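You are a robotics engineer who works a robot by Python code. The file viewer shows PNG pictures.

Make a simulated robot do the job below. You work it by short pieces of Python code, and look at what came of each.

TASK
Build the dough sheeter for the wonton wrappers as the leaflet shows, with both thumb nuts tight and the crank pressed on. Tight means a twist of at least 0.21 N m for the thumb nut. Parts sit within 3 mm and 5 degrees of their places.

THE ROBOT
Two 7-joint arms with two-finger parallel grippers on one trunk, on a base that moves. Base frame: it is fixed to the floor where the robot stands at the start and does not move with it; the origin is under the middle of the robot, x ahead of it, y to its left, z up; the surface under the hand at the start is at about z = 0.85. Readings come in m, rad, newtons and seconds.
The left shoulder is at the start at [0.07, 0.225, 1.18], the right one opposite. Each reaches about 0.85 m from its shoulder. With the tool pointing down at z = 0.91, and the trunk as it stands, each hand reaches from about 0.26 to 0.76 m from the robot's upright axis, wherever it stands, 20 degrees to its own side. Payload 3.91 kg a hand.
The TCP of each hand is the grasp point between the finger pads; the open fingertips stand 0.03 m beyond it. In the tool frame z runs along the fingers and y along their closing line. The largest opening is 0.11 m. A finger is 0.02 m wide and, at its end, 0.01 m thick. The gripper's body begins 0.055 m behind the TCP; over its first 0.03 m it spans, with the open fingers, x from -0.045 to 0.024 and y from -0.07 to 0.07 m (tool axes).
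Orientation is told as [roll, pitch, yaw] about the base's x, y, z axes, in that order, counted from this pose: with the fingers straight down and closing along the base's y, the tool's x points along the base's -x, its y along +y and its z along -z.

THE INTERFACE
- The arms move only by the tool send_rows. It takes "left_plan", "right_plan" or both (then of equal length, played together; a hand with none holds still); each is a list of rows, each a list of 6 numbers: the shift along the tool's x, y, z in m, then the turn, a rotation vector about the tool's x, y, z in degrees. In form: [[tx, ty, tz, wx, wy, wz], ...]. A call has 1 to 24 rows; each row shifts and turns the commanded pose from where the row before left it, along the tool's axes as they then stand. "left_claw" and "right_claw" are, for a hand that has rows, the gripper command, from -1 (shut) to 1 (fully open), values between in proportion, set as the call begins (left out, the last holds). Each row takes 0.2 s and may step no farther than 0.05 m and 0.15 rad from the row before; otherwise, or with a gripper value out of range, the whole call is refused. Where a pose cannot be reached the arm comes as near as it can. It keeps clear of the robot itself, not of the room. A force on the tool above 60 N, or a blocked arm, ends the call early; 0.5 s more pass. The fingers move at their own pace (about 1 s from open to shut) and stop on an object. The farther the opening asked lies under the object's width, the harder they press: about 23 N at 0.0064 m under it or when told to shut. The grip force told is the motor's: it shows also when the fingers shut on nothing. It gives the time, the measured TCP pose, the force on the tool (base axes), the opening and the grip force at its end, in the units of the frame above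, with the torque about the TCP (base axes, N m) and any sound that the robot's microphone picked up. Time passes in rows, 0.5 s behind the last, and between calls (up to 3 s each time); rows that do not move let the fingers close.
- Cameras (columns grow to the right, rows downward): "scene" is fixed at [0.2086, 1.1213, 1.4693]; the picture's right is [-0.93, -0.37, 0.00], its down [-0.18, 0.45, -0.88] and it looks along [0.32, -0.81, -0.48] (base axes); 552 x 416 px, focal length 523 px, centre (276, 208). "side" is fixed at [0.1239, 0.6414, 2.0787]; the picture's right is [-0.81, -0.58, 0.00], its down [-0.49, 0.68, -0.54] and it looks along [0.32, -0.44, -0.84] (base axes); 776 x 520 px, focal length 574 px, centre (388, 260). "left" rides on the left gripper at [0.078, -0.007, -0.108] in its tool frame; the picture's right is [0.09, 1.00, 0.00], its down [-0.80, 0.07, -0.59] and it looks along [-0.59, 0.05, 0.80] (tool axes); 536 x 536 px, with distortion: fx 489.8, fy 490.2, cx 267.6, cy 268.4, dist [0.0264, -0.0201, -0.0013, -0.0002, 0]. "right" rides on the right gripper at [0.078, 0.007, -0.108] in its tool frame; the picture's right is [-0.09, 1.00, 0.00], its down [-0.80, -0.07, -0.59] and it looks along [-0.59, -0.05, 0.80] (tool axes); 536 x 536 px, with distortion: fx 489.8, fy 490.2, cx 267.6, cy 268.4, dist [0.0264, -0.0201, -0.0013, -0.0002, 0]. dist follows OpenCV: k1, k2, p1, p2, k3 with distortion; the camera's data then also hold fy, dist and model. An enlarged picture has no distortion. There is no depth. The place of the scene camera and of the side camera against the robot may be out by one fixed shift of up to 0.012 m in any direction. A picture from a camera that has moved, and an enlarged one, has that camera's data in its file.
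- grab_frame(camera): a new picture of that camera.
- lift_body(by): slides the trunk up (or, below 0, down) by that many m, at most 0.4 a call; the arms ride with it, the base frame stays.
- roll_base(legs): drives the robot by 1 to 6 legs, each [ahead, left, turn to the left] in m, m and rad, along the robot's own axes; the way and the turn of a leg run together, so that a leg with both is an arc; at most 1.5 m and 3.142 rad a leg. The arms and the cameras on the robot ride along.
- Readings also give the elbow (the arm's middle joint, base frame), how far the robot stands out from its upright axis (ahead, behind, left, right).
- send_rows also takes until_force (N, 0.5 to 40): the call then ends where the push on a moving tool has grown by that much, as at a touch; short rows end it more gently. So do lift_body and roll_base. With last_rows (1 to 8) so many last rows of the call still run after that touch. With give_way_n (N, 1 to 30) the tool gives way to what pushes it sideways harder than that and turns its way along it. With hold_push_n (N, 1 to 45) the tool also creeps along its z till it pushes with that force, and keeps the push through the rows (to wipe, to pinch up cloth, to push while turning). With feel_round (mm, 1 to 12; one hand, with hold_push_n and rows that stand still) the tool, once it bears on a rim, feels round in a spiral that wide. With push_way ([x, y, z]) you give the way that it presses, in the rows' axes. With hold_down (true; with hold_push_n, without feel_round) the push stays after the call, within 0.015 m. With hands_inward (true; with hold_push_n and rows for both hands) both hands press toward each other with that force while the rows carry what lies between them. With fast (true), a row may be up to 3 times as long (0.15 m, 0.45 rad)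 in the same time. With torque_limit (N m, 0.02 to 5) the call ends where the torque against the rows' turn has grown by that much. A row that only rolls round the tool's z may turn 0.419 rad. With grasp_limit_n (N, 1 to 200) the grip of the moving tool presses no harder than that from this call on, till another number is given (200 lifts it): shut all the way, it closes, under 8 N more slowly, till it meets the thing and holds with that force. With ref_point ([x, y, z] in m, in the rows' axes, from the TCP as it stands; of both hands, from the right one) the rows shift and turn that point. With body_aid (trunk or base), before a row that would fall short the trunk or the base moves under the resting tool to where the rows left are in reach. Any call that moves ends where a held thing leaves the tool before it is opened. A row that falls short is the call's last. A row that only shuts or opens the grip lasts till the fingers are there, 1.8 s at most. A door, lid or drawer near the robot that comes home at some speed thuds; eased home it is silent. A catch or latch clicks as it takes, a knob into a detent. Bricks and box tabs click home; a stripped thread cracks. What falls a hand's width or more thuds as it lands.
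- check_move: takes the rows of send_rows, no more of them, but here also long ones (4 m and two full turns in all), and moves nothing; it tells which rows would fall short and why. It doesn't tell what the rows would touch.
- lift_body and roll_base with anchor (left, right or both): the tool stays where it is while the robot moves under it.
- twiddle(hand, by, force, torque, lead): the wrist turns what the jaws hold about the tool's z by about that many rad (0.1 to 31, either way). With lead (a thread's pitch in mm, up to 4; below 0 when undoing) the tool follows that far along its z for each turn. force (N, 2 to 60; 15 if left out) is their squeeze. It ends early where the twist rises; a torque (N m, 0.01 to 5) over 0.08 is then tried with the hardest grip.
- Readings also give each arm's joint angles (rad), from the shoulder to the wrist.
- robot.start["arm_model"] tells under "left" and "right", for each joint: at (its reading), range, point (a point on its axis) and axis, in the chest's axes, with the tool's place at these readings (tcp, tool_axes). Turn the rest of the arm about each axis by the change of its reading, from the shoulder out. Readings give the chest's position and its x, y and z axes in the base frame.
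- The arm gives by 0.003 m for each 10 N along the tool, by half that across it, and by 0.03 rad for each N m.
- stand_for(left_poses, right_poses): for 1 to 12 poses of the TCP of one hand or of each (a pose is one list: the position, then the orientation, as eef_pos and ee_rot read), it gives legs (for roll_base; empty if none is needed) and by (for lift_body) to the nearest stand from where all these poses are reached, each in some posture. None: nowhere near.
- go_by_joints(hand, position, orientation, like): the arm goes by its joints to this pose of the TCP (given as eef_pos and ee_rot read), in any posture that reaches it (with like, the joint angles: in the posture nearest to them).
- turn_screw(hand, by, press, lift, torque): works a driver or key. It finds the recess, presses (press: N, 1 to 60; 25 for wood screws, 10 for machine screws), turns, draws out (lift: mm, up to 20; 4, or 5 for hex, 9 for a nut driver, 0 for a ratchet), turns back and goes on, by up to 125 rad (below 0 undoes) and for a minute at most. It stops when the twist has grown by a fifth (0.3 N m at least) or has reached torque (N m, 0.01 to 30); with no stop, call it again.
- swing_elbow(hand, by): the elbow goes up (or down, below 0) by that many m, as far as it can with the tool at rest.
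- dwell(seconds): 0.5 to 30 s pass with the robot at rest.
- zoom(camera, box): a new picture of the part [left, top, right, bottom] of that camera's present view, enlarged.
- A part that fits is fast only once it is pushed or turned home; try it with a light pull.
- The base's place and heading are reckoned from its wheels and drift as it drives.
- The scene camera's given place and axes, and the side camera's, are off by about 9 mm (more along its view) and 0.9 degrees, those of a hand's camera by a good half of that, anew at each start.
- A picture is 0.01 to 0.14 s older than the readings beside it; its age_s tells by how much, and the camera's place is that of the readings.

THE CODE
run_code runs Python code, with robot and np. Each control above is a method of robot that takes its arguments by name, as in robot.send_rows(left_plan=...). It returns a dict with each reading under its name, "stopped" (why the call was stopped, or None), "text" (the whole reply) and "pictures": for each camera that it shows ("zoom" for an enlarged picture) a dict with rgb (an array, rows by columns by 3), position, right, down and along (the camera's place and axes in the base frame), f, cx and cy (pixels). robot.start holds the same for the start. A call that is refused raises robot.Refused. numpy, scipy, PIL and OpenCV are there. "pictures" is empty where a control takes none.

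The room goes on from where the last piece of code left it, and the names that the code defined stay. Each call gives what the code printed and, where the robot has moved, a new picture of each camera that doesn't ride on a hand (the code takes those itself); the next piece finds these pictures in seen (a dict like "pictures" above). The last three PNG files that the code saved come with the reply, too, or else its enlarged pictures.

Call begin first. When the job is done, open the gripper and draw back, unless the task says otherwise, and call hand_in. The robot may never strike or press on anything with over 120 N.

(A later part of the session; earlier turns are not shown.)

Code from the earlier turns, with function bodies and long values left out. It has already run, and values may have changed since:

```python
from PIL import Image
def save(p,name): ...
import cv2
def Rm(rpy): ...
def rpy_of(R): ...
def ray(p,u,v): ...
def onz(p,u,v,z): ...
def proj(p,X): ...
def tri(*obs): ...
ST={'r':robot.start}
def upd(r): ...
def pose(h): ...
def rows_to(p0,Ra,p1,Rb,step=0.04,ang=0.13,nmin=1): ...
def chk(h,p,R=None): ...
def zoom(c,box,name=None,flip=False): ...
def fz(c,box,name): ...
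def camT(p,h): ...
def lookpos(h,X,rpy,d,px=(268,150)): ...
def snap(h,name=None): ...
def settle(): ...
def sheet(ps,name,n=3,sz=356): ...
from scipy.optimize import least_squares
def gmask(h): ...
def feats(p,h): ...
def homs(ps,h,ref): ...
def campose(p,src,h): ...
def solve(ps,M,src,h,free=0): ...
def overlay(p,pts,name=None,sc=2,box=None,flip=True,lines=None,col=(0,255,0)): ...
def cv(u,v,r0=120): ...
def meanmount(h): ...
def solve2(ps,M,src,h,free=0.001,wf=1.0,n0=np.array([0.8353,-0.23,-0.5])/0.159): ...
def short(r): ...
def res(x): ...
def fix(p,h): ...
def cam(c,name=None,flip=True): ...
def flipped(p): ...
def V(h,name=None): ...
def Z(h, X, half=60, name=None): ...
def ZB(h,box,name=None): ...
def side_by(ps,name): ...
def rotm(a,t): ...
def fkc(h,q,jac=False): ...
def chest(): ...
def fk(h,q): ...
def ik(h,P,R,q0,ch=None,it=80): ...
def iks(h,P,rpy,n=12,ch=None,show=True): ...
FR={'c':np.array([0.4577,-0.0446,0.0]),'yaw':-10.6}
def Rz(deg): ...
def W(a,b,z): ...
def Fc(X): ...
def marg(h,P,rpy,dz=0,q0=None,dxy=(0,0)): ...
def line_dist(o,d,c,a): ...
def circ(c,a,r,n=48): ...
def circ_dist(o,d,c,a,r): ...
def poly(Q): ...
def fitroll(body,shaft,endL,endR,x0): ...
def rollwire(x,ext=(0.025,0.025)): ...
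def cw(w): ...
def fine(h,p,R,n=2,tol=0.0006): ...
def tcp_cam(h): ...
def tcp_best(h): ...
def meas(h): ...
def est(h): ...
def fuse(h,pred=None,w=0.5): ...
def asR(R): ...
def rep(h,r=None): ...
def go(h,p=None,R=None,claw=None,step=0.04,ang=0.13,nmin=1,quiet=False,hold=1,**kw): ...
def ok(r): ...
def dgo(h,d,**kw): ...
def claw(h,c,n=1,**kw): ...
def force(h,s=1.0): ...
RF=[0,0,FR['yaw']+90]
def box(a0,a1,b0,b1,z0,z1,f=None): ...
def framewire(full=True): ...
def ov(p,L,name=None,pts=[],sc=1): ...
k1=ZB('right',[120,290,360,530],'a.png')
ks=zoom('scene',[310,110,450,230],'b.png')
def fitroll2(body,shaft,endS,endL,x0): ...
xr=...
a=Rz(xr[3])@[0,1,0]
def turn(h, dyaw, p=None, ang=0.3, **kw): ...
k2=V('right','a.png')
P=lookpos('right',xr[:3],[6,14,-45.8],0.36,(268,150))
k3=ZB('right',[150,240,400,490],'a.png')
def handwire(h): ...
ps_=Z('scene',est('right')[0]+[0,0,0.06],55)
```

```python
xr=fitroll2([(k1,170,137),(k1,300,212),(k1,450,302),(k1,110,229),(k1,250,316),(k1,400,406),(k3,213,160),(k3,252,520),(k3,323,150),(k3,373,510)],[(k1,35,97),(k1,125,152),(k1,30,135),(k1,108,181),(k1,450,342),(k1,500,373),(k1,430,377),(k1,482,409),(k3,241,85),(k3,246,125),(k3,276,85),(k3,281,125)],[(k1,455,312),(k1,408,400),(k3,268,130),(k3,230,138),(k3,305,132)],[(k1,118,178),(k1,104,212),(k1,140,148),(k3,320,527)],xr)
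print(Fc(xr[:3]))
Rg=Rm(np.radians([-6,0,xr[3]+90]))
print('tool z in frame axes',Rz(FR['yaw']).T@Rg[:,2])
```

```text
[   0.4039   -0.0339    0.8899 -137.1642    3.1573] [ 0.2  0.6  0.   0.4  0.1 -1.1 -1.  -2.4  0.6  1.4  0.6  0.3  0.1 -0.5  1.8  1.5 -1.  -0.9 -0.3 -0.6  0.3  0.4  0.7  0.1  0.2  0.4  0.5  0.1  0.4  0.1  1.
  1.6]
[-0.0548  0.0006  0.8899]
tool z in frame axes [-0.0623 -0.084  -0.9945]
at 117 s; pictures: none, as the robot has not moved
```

```python
x3=fitroll2([(k3,213,160),(k3,252,520),(k3,323,150),(k3,373,510)],[(k3,241,85),(k3,246,125),(k3,276,85),(k3,281,125)],[(k3,268,130),(k3,230,138),(k3,305,132)],[(k3,320,527)],xr)
print(Fc(x3[:3]))
upd(robot.dwell(seconds=2))
k4=ZB('right',[150,240,400,490]); ks2=zoom('scene',[310,110,450,230])
def mix(p,q,name):
    a=cv2.cvtColor(np.asarray(p['rgb']).astype(np.uint8),cv2.COLOR_RGB2GRAY);b=cv2.cvtColor(np.asarray(q['rgb']).astype(np.uint8),cv2.COLOR_RGB2GRAY)
    Image.fromarray(np.dstack([a,b,b])).save(name)
mix(k3,k4,'a.png'); mix(ks,ks2,'b.png')
```

```text
[   0.4041   -0.0356    0.8847 -136.6581    5.2553] [-0.2 -0.2  0.2 -0.1  0.1  0.  -0.  -0.1  0.3  0.1  0.6  0.1  0. ]
[-0.0544 -0.001   0.8847]
at 119 s; pictures: scene, side, a.png, b.png
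```

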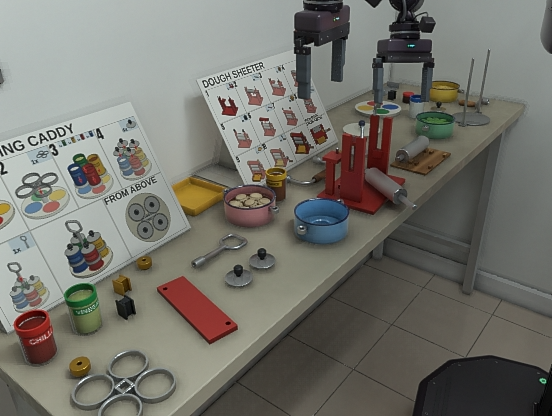

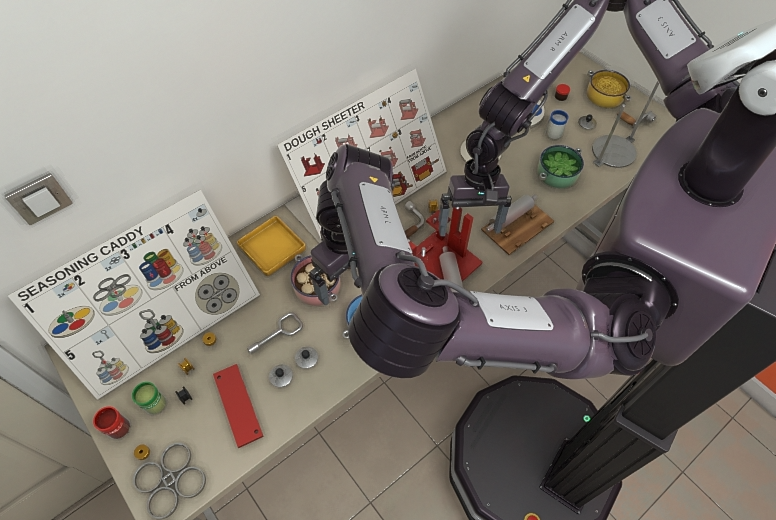

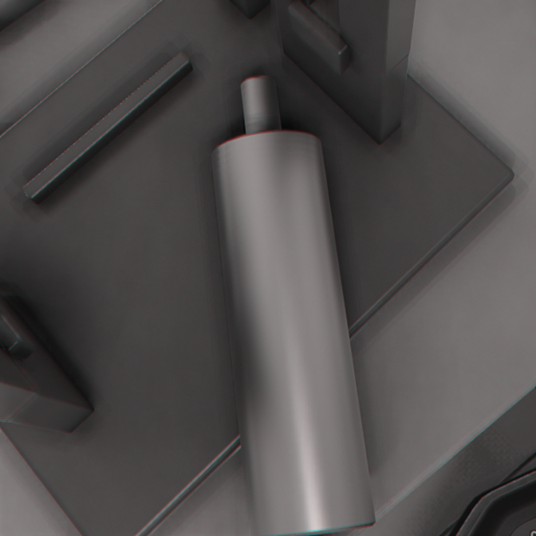

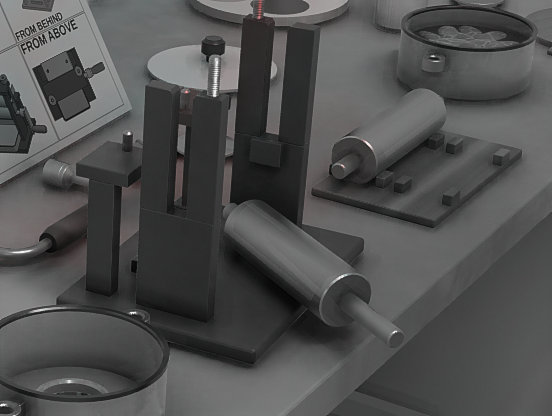

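```python
xl_=np.array([0.4042,-0.0355,0.885,-136.5,0.0197,0.0063,0.0625])
L=framewire()+rollwire(xl_,(0.025,0.057))
Image.fromarray(np.hstack([ov(k1,L),ov(k3,L)])).save('a.png')
ov(k2,L,'b.png',sc=2)
```

```text
at 119 s; pictures: a.png, b.png
```

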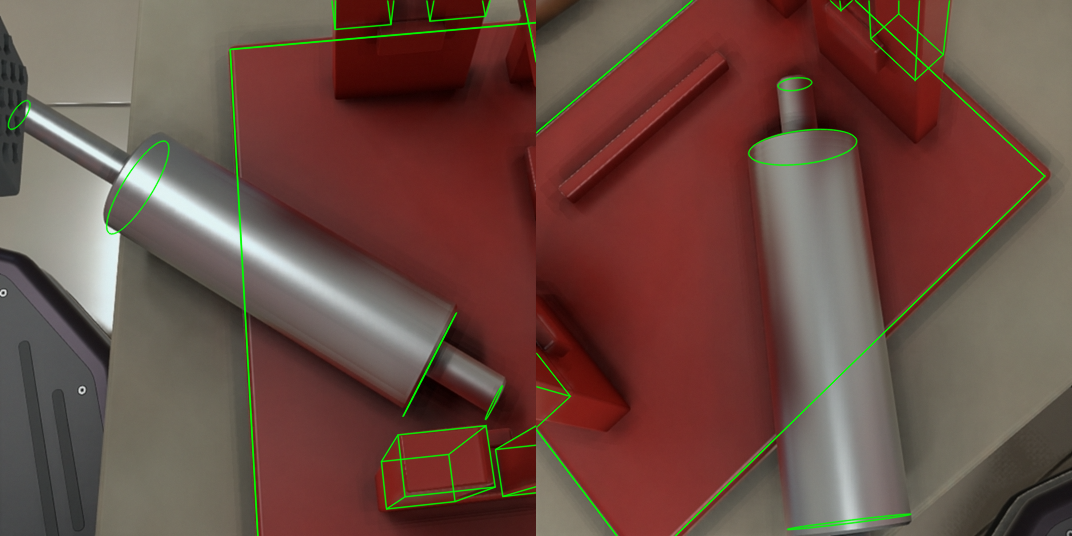

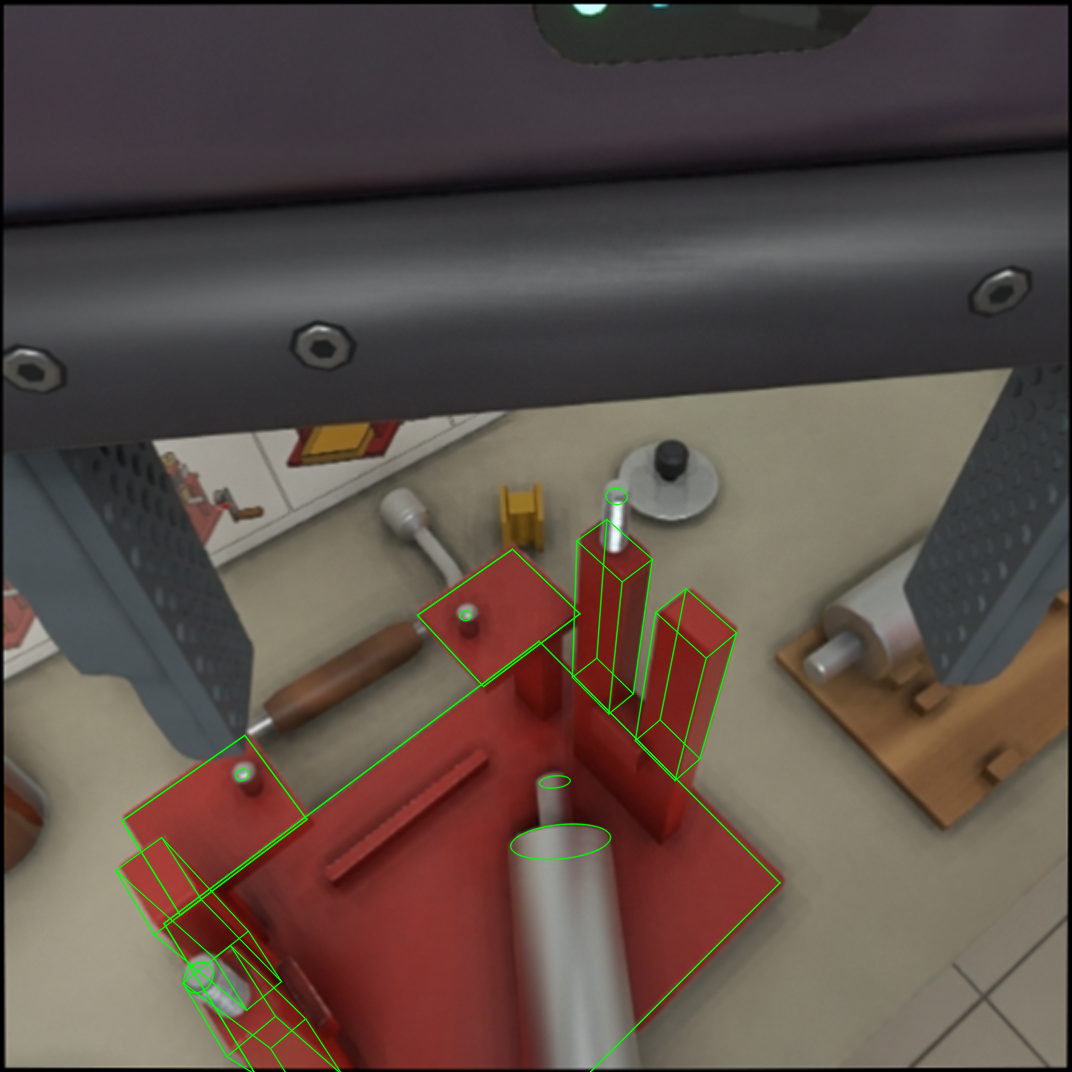

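```python
Xr=np.array([0.4038,-0.0350,0.8865]); Rg=Rm(np.radians([4,0,-46.5])); print(Rz(FR['yaw']).T@Rg[:,2])
Pt=Xr-0.0155*Rg[:,2]
go('right',Pt+[0,0,0.16],Rg,claw=cw(0.054))
r=go('right',Pt+[0,0,0.06],Rg,step=0.01,until_force=3)
V('right','a.png'); zoom('scene',[310,60,470,230],'b.png')
```

```text
[ 0.0409  0.0565 -0.9976]
right pos [ 0.403  -0.0357  1.0628] rpy [  4.2  -0.1 -46.4] F [-0.4, -0.1, -1.2] T [-0.01, 0.03, -0.01] w 0.0539 gf 0.1 stop None t 120.7
right pos [ 0.4028 -0.0351  0.9617] rpy [  3.9   0.1 -46.8] F [0.7, 0.4, 0.3] T [-0.02, -0.01, -0.03] w 0.0539 gf 0.1 stop None t 125.2
at 125 s; pictures: scene, side, a.png, b.png
```

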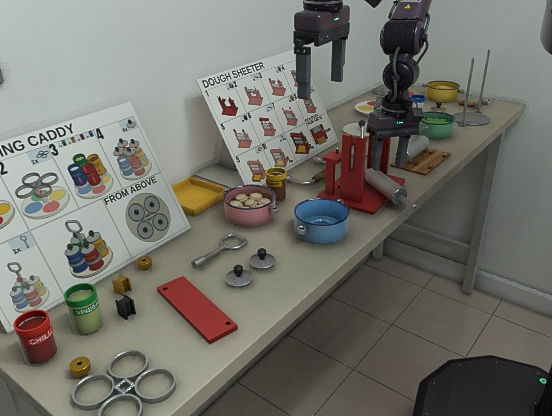

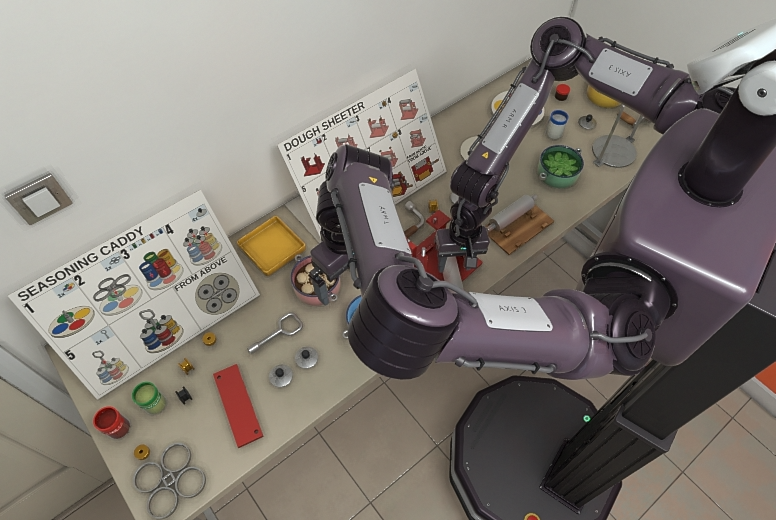

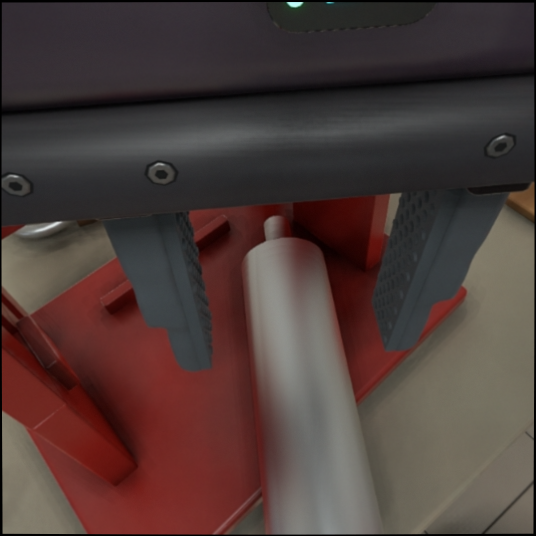

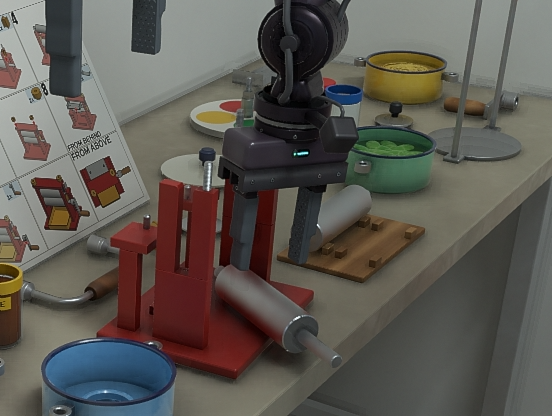

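```python
r=go('right',Pt+[0,0,0.02],Rg,step=0.005,until_force=3)
if ok(r): r=go('right',Pt,Rg,step=0.002,until_force=3)
force('right')
m1=V('right','a.png'); zoom('scene',[330,130,450,230],'b.png')
```

```text
right pos [ 0.4035 -0.0358  0.9219] rpy [  4.1   0.2 -46.4] F [0.2, -0.2, 0.1] T [0.02, -0.02, -0.01] w 0.0539 gf 0.0 stop None t 127.5
right pos [ 0.4027 -0.0356  0.9017] rpy [  4.    0.2 -46.5] F [-0.1, -0.6, 0.3] T [0.01, 0.01, 0.03] w 0.0539 gf 0.1 stop None t 129.8
right mean F [0.15, -0.1, 0.04] T [-0.03, -0.01, 0.01] w 0.0539
at 131 s; pictures: scene, side, a.png, b.png
```

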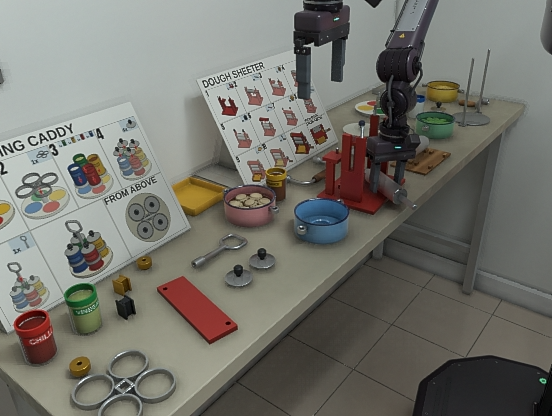

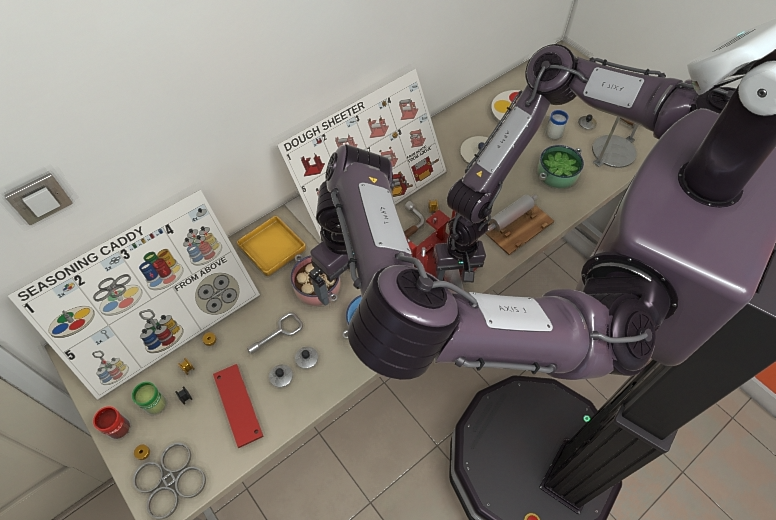

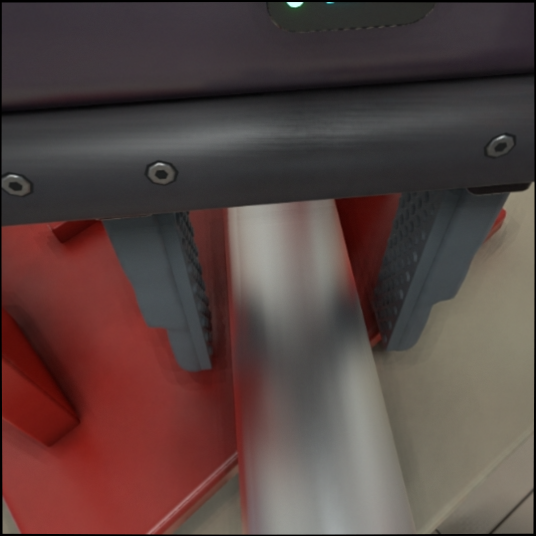

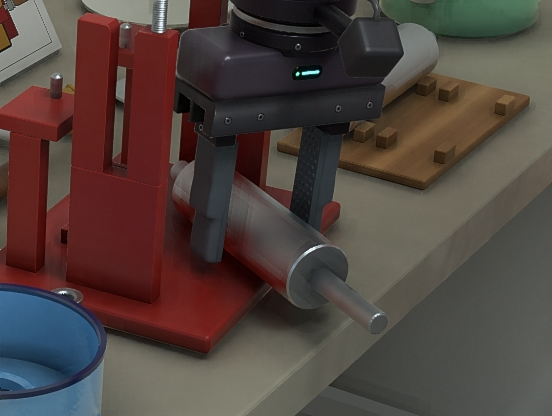

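```python
claw('right',-1,1); force('right')
dgo('right',[0,0,0.006],step=0.002)
BX=[350,160,420,215]
obs=[]
for i in range(4):
    obs.append((zoom('scene',BX),V('right'))); force('right',3)
obs.append((zoom('scene',BX),V('right')))
mix(obs[0][0],obs[-1][0],'a.png'); mix(obs[0][1],obs[-1][1],'b.png'); save(obs[-1][0],'c.png')
```

```text
right pos [ 0.4025 -0.0355  0.9017] rpy [  4.1   0.1 -46.4] F [-0.43, 0.55, 1.07] T [0.03, 0.01, -0.03] w 0.0395 gf 23.2 stop None t 132.3
right mean F [-1.39, 1.0, 1.67] T [0.0, 0.01, -0.03] w 0.0395
right pos [ 0.403  -0.036   0.9074] rpy [  4.2  -0.  -46.4] F [0.2, 0.6, -6.4] T [-0.06, 0.03, 0.0] w 0.0395 gf 22.8 stop None t 134.4
right mean F [0.03, 0.03, -6.23] T [-0.01, 0.0, -0.01] w 0.0395
right mean F [-0.1, 0.15, -6.03] T [-0.06, 0.0, -0.01] w 0.0395
right mean F [0.02, 0.13, -6.07] T [-0.01, -0.03, 0.01] w 0.0395
right mean F [0.2, -0.02, -6.21] T [-0.02, 0.0, -0.01] w 0.0395
at 146 s; pictures: scene, side, a.png, b.png, c.png
```

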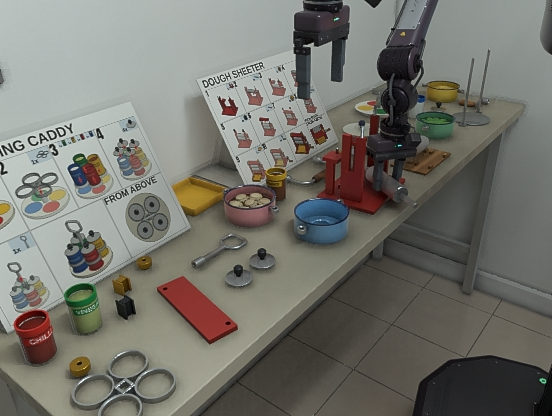

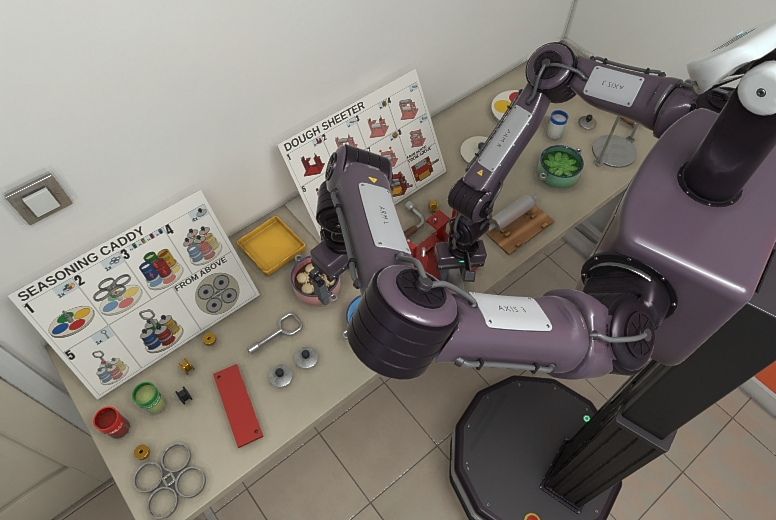

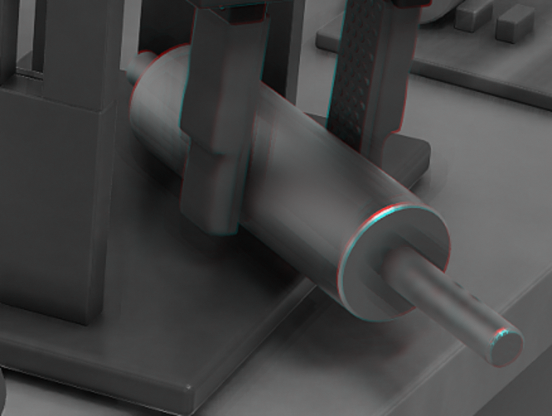

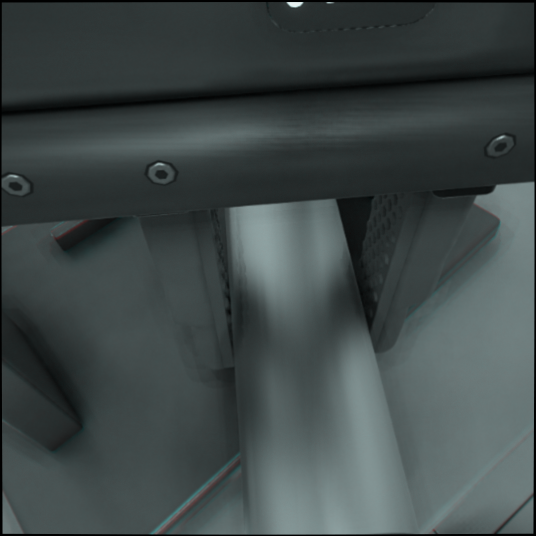

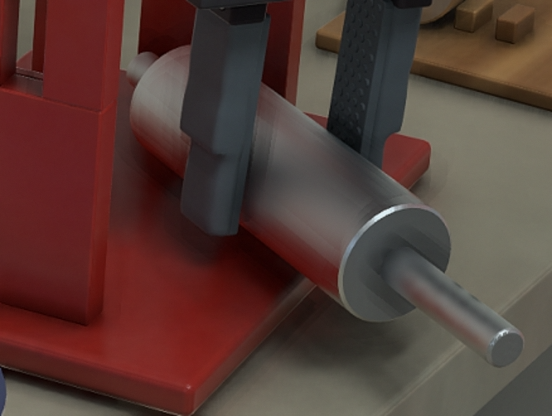

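```python
def raw(h,d,n=1,hold=2,**kw):
    P,R=est(h); t=R.T@np.array(d,float)/n
    r=upd(robot.send_rows(**{h+'_plan':[[*map(float,t),0,0,0]]*n+[[0]*6]*hold},**kw)); fuse(h,(P+np.array(d),R) if ok(r) else None); return r
raw('right',[0,0,-0.004],2); rep('right')
for i in range(9):
    r=raw('right',[0,0,-0.0012],1,3); F=r['right_mean force']; print(i,est('right')[0][2].round(4),F,r['right_grip_width'])
    if F[2]>22: break
m2=V('right'); mix(obs[-1][1],m2,'a.png'); zoom('scene',BX,'b.png')
```

```text
right pos [ 0.403 -0.036  0.903] rpy [  4.2  -0.1 -46.4] F [0.2, -0.39, -5.92] T [-0.03, 0.02, -0.03] w 0.0395 gf 23.0 stop None t 147.3
0 0.9022 [-0.35, -1.28, -1.39] 0.0395
1 0.9016 [-0.56, -0.35, 2.0] 0.0395
2 0.9012 [-1.21, -0.01, 4.51] 0.0395
3 0.9011 [-1.1, -1.62, 7.39] 0.0395
4 0.901 [-0.92, -0.56, 9.77] 0.0395
5 0.9024 [-0.3, -1.9, 12.09] 0.0395
6 0.9017 [-1.91, -3.08, 17.38] 0.0395
7 0.9007 [-1.05, -3.22, 19.01] 0.0395
8 0.9001 [-1.2, -0.74, 19.4] 0.0395
at 155 s; pictures: scene, side, a.png, b.png
```

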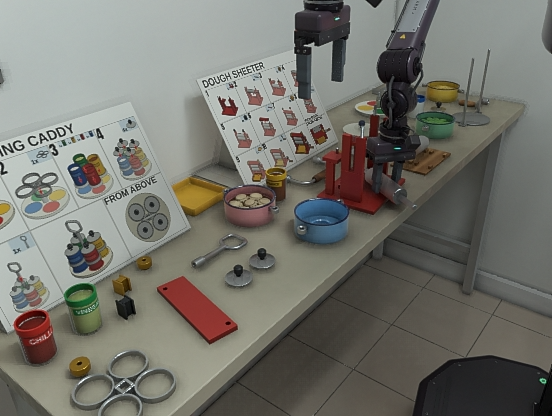

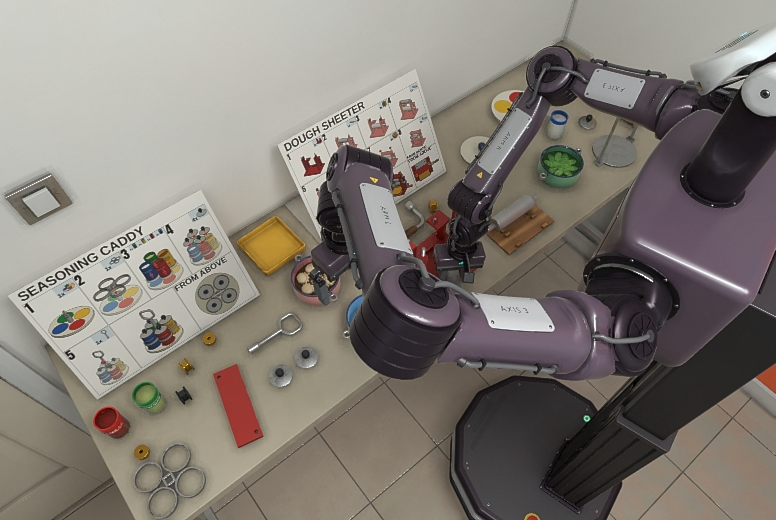

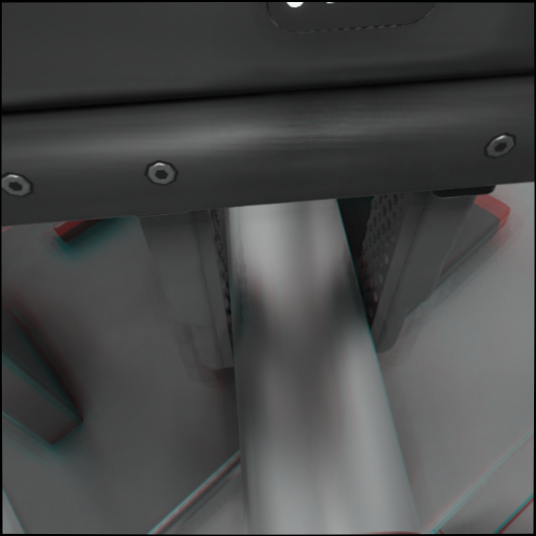

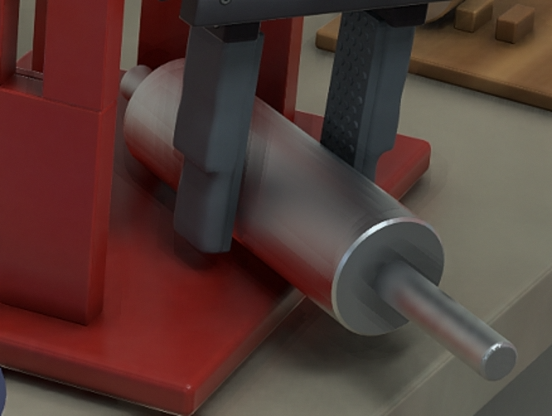

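```python
raw('right',[0,0,0.012],6); rep('right')
mref=V('right')
for i in range(3):
    r=dgo('right',[0,0,0.04],step=0.006)
    if not ok(r): break
m3=V('right'); mix(mref,m3,'a.png'); zoom('scene',[320,90,450,200],'b.png')
```

```text
right pos [ 0.4025 -0.0355  0.9029] rpy [  4.1  -0.  -46.4] F [-0.2, 0.73, -5.99] T [-0.01, 0.01, 0.0] w 0.0395 gf 23.5 stop None t 157.1
right pos [ 0.4025 -0.0359  0.9438] rpy [  4.1  -0.1 -46.4] F [0.0, 0.6, -7.1] T [-0.03, 0.03, -0.03] w 0.0395 gf 22.7 stop None t 158.9
right pos [ 0.4028 -0.036   0.9842] rpy [  4.1   0.  -46.4] F [-0.2, 0.2, -6.3] T [-0.05, -0.01, -0.01] w 0.0395 gf 23.3 stop None t 160.6
right pos [ 0.403  -0.0361  1.0248] rpy [  4.1  -0.  -46.4] F [0.5, 0.3, -6.2] T [0.0, 0.02, -0.02] w 0.0395 gf 22.6 stop None t 162.4
at 162 s; pictures: scene, side, a.png, b.png
```

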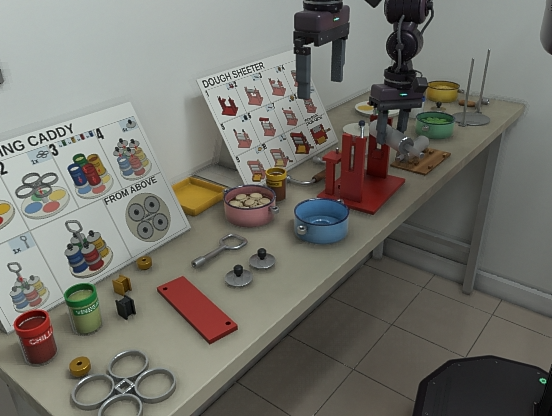

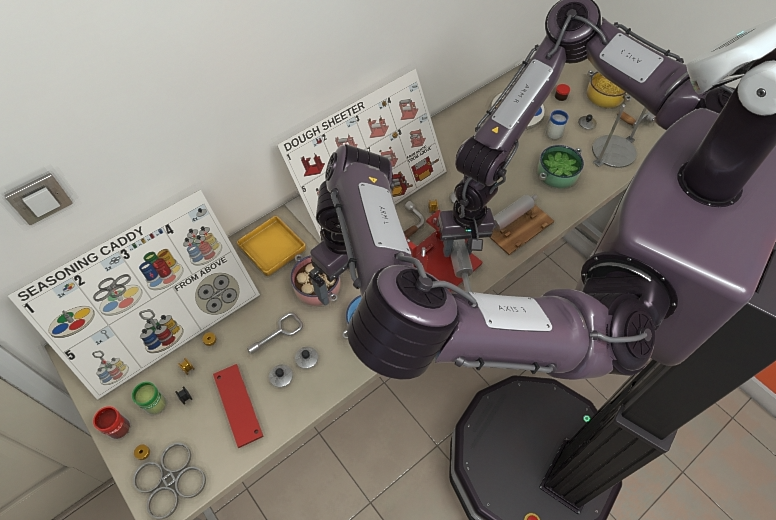

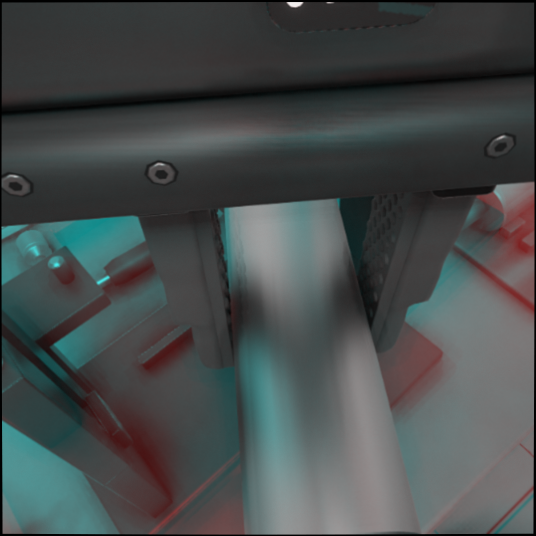

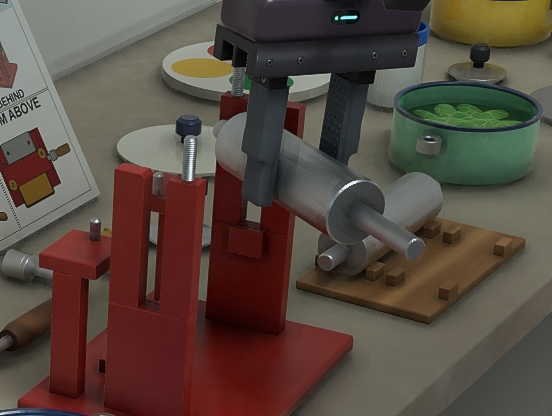

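```python
dgo('right',[0,0,0.085],step=0.006)
go('right',W(0,0,1.11),[0,0,-46.4],step=0.005,ang=0.02)
seq=[V('right')]
for i in range(2):
    r=go('right',W(0,0,1.11),Rz(-39)@est('right')[1],ang=0.04); seq.append(V('right'))
    if not ok(r): break
side_by(seq[:2],'a.png'); mix(mref,seq[-1],'b.png'); print(ST['r']['right_joint angles'])
```

```text
right pos [ 0.403  -0.0361  1.1099] rpy [  4.1  -0.  -46.4] F [0.3, 0.1, -6.5] T [0.0, 0.0, -0.02] w 0.0395 gf 23.0 stop None t 166.2
right pos [ 0.458  -0.045   1.1095] rpy [  0.1   0.1 -46.4] F [0.8, -0.1, -5.9] T [0.01, 0.04, 0.01] w 0.0395 gf 23.0 stop None t 168.9
right pos [ 0.4578 -0.0446  1.11  ] rpy [ -0.1   0.1 -85.5] F [-0.4, 0.0, -5.9] T [0.02, 0.03, 0.04] w 0.0395 gf 22.6 stop None t 173.0
right pos [ 0.4576 -0.045   1.1102] rpy [  -0.    -0.2 -124.6] F [0.8, 0.0, -6.1] T [0.0, -0.01, -0.01] w 0.0395 gf 23.3 stop None t 177.0
[1.777, 0.309, -1.974, 1.703, -1.211, 0.147, -1.157]
at 177 s; pictures: scene, side, a.png, b.png
```

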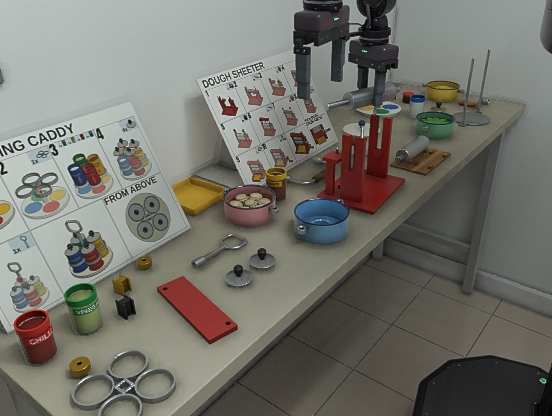

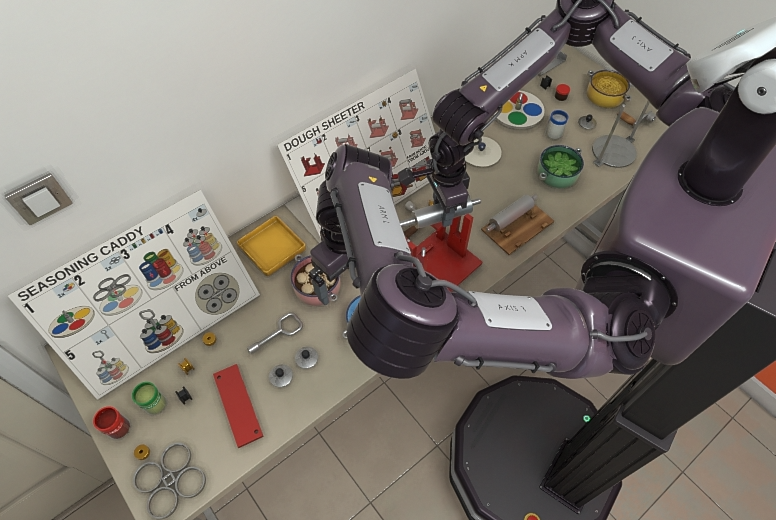

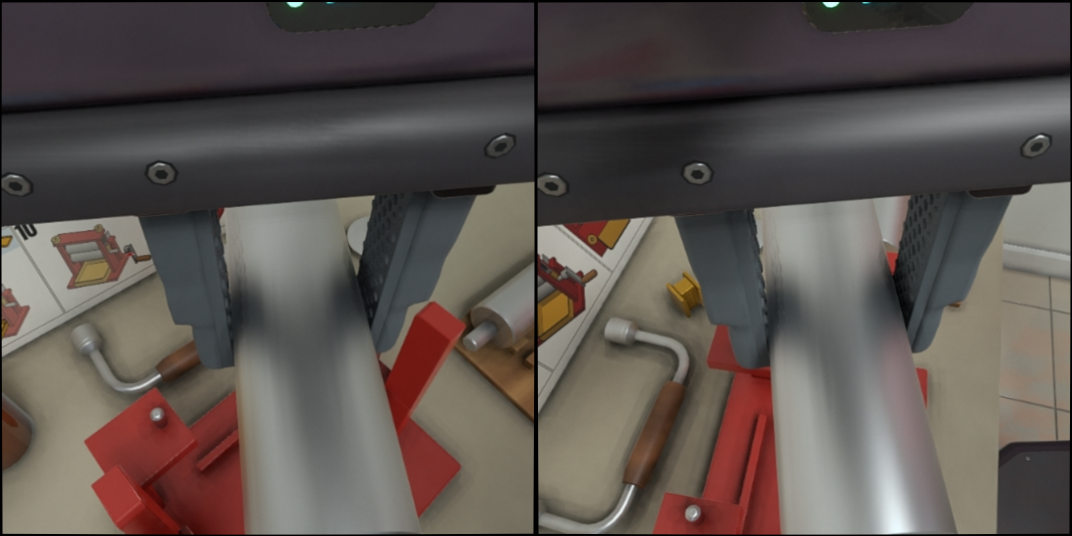

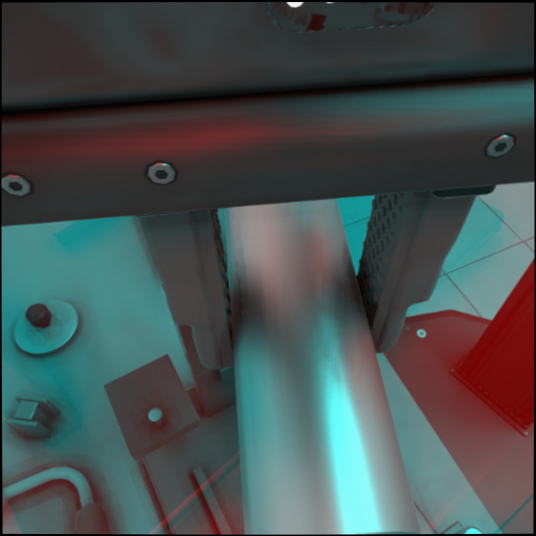

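```python
for i in range(3):
    r=go('right',W(0,0,1.11),Rz(-39)@est('right')[1],ang=0.04)
    if not ok(r): break
if ok(r): r=go('right',W(0,0,1.11),RF,ang=0.04)
m4=V('right'); mix(mref,m4,'a.png')
rl=[0,-22,FR['yaw']-90]
P=lookpos('left',W(0,0.076,1.04),rl,0.30,(268,170)); print(P,Fc(P),marg('left',P,rl)); chk('left',P,rl)
```

```text
right pos [ 0.4575 -0.0448  1.1101] rpy [  -0.2   -0.2 -163.7] F [-0.5, -0.6, -5.1] T [0.0, 0.0, -0.01] w 0.0395 gf 22.9 stop None t 180.8
right pos [ 0.4575 -0.0452  1.1104] rpy [ -0.3  -0.1 157.3] F [-0.2, -0.8, -6.3] T [0.0, 0.0, 0.01] w 0.0395 gf 23.7 stop None t 184.8
right pos [ 0.4564 -0.045   1.1127] rpy [ -0.3  -0.4 118.4] F [-0.5, -0.1, -4.9] T [0.03, 0.05, 0.02] w 0.0395 gf 23.4 stop None t 188.7
right pos [ 0.4603 -0.0447  1.1065] rpy [-0.   0.2 78.9] F [0.7, -0.1, -5.4] T [-0.01, 0.01, 0.0] w 0.0395 gf 23.2 stop None t 192.8
[0.4869 0.1357 1.1734] [-0.0045  0.1826  1.1734] 0.4
every row is in reach
at 193 s; pictures: scene, side, a.png
```

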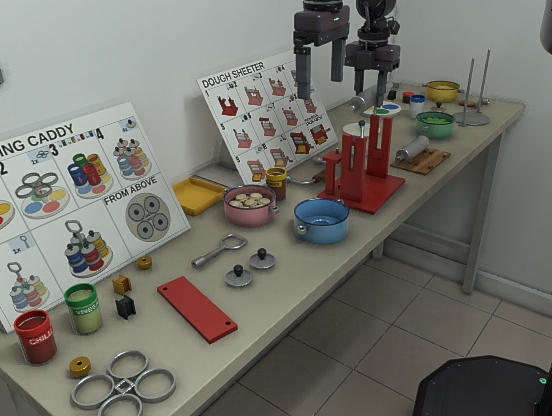

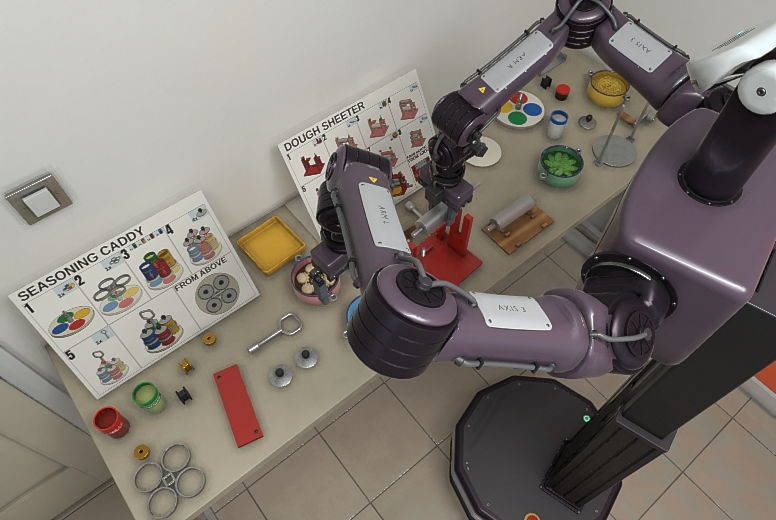

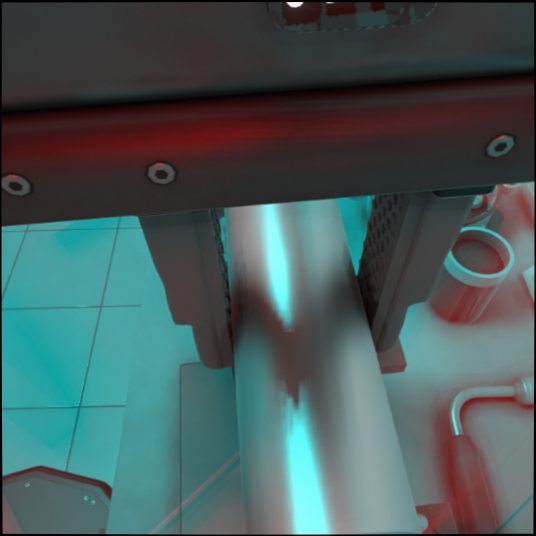

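```python
def resync(h,s=0.5):
    upd(robot.dwell(seconds=s)); fuse(h); rep(h)
resync('right',1); print(ST['r']['right_joint angles'],ST['r']['chest position'])
go('left',P+[0.01,0.06,0.03],rl,step=0.02,ang=0.08); go('left',P,rl,step=0.015)
resync('right'); print(ST['r']['chest position'])
go('right',W(0,0,1.075),RF,step=0.005)
l1=V('left'); ov(l1,framewire(),'a.png',sc=2)
```

```text
right pos [ 0.4602 -0.0442  1.1067] rpy [-0.1  0.2 78.9] F [-0.18, -0.02, -6.17] T [0.0, -0.01, 0.0] w 0.0395 gf 22.4 stop None t 193.8
[1.761, 0.305, -1.965, 1.691, -1.22, 0.134, 1.567] [0.0069, 0.0022, 1.4194]
left pos [0.4963 0.1951 1.2035] rpy [   0.1  -22.  -100.6] F [0.4, 0.0, 0.5] T [-0.01, -0.01, 0.04] w 0.1096 gf 0.0 stop None t 199.4
left pos [0.4852 0.1338 1.1724] rpy [   0.   -22.  -100.5] F [-1.0, 0.1, 0.5] T [-0.01, 0.01, -0.04] w 0.1096 gf 0.1 stop None t 201.0
right pos [ 0.4603 -0.0445  1.1066] rpy [-0.   0.2 78.9] F [-0.21, 0.27, -6.22] T [-0.01, 0.02, -0.01] w 0.0395 gf 23.0 stop None t 201.5
[0.0067, 0.0011, 1.4196]
right pos [ 0.4578 -0.0444  1.0749] rpy [ 0.   0.1 79.4] F [0.4, 0.7, -5.3] T [0.01, -0.02, -0.03] w 0.0395 gf 23.1 stop None t 203.3
at 203 s; pictures: scene, side, a.png
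```

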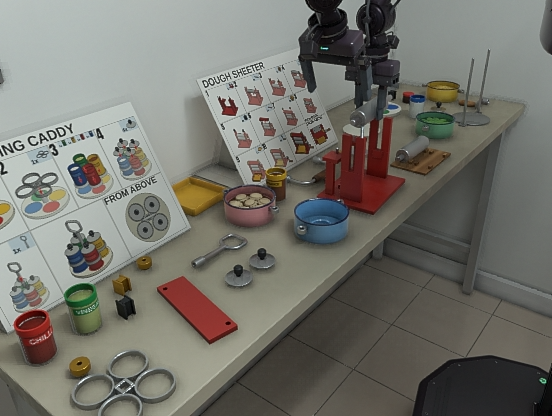

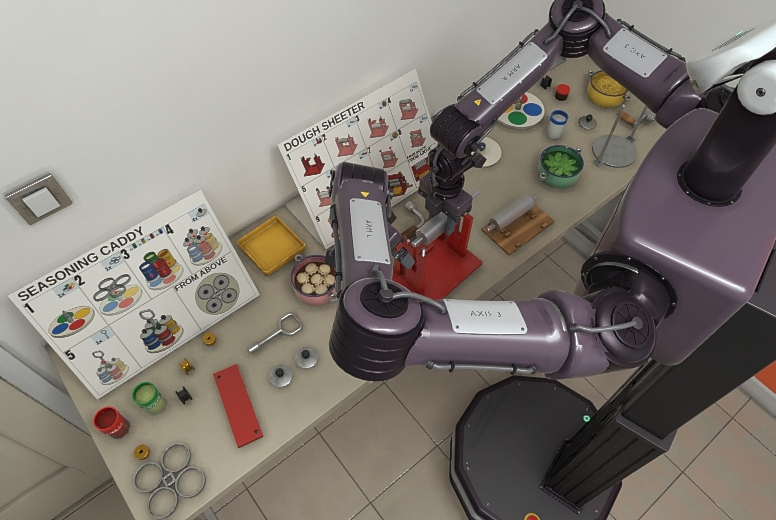

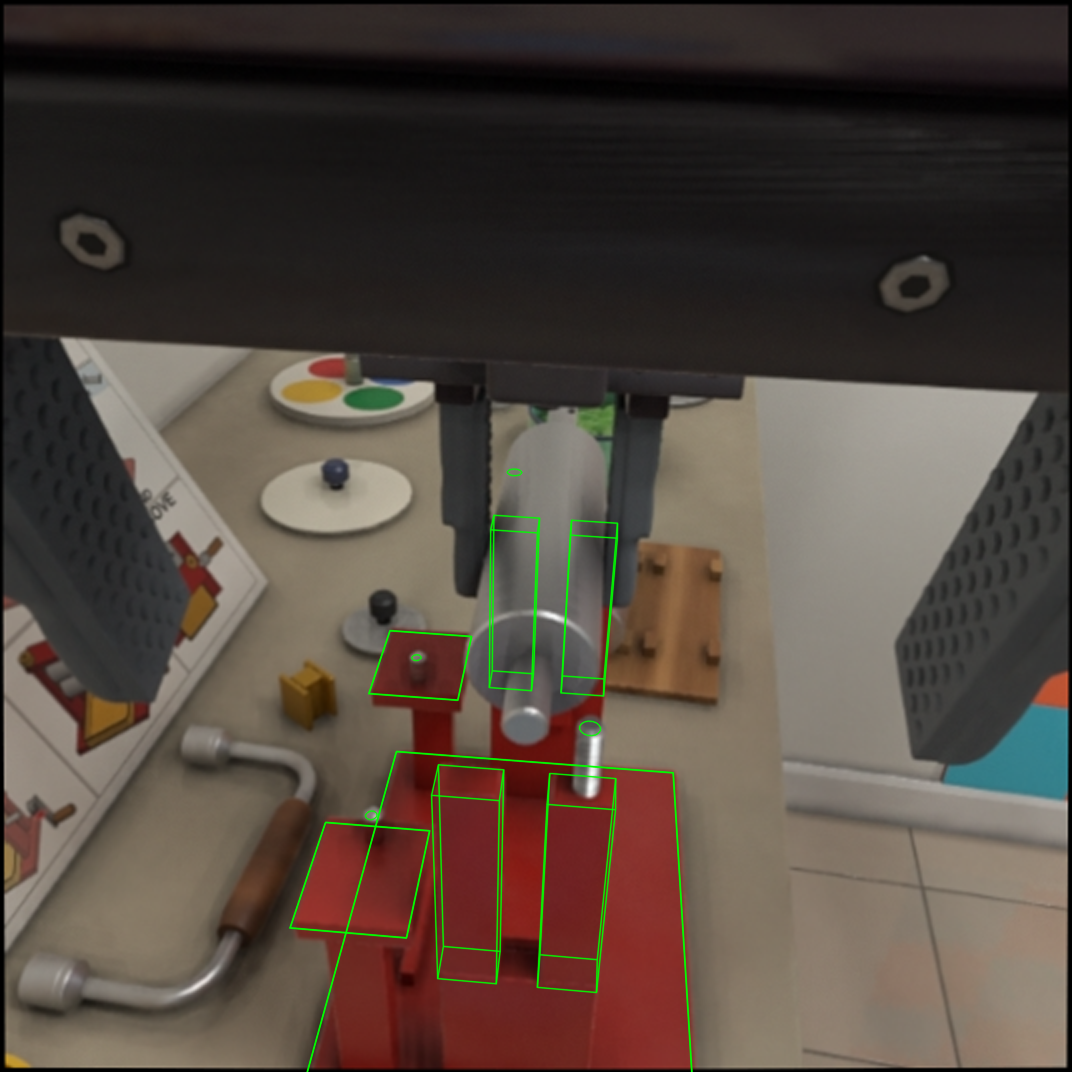

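```python
go('right',W(0,0,1.052),RF,step=0.005,until_force=3)
def heldroll(h,dz,dx=0.0):
    P,R=est(h); c=P+R@[dx,0,dz]; return np.r_[c,np.degrees(rpy_of(R))[2]-90,0.0197,0.0063,0.0625]
l2=Z('left',W(0,0.076,1.03),60); ov(l2,framewire()+rollwire(heldroll('right',0.014),(0.025,0.057)),'a.png',sc=2)
s2=Z('side',W(0,0.0,1.03),45,'b.png')
```

```text
right pos [ 0.4571 -0.0449  1.0522] rpy [-0.   0.2 79.4] F [-0.1, 0.6, -6.1] T [0.04, -0.04, 0.0] w 0.0395 gf 23.2 stop None t 204.7
at 205 s; pictures: scene, side, a.png, b.png
```

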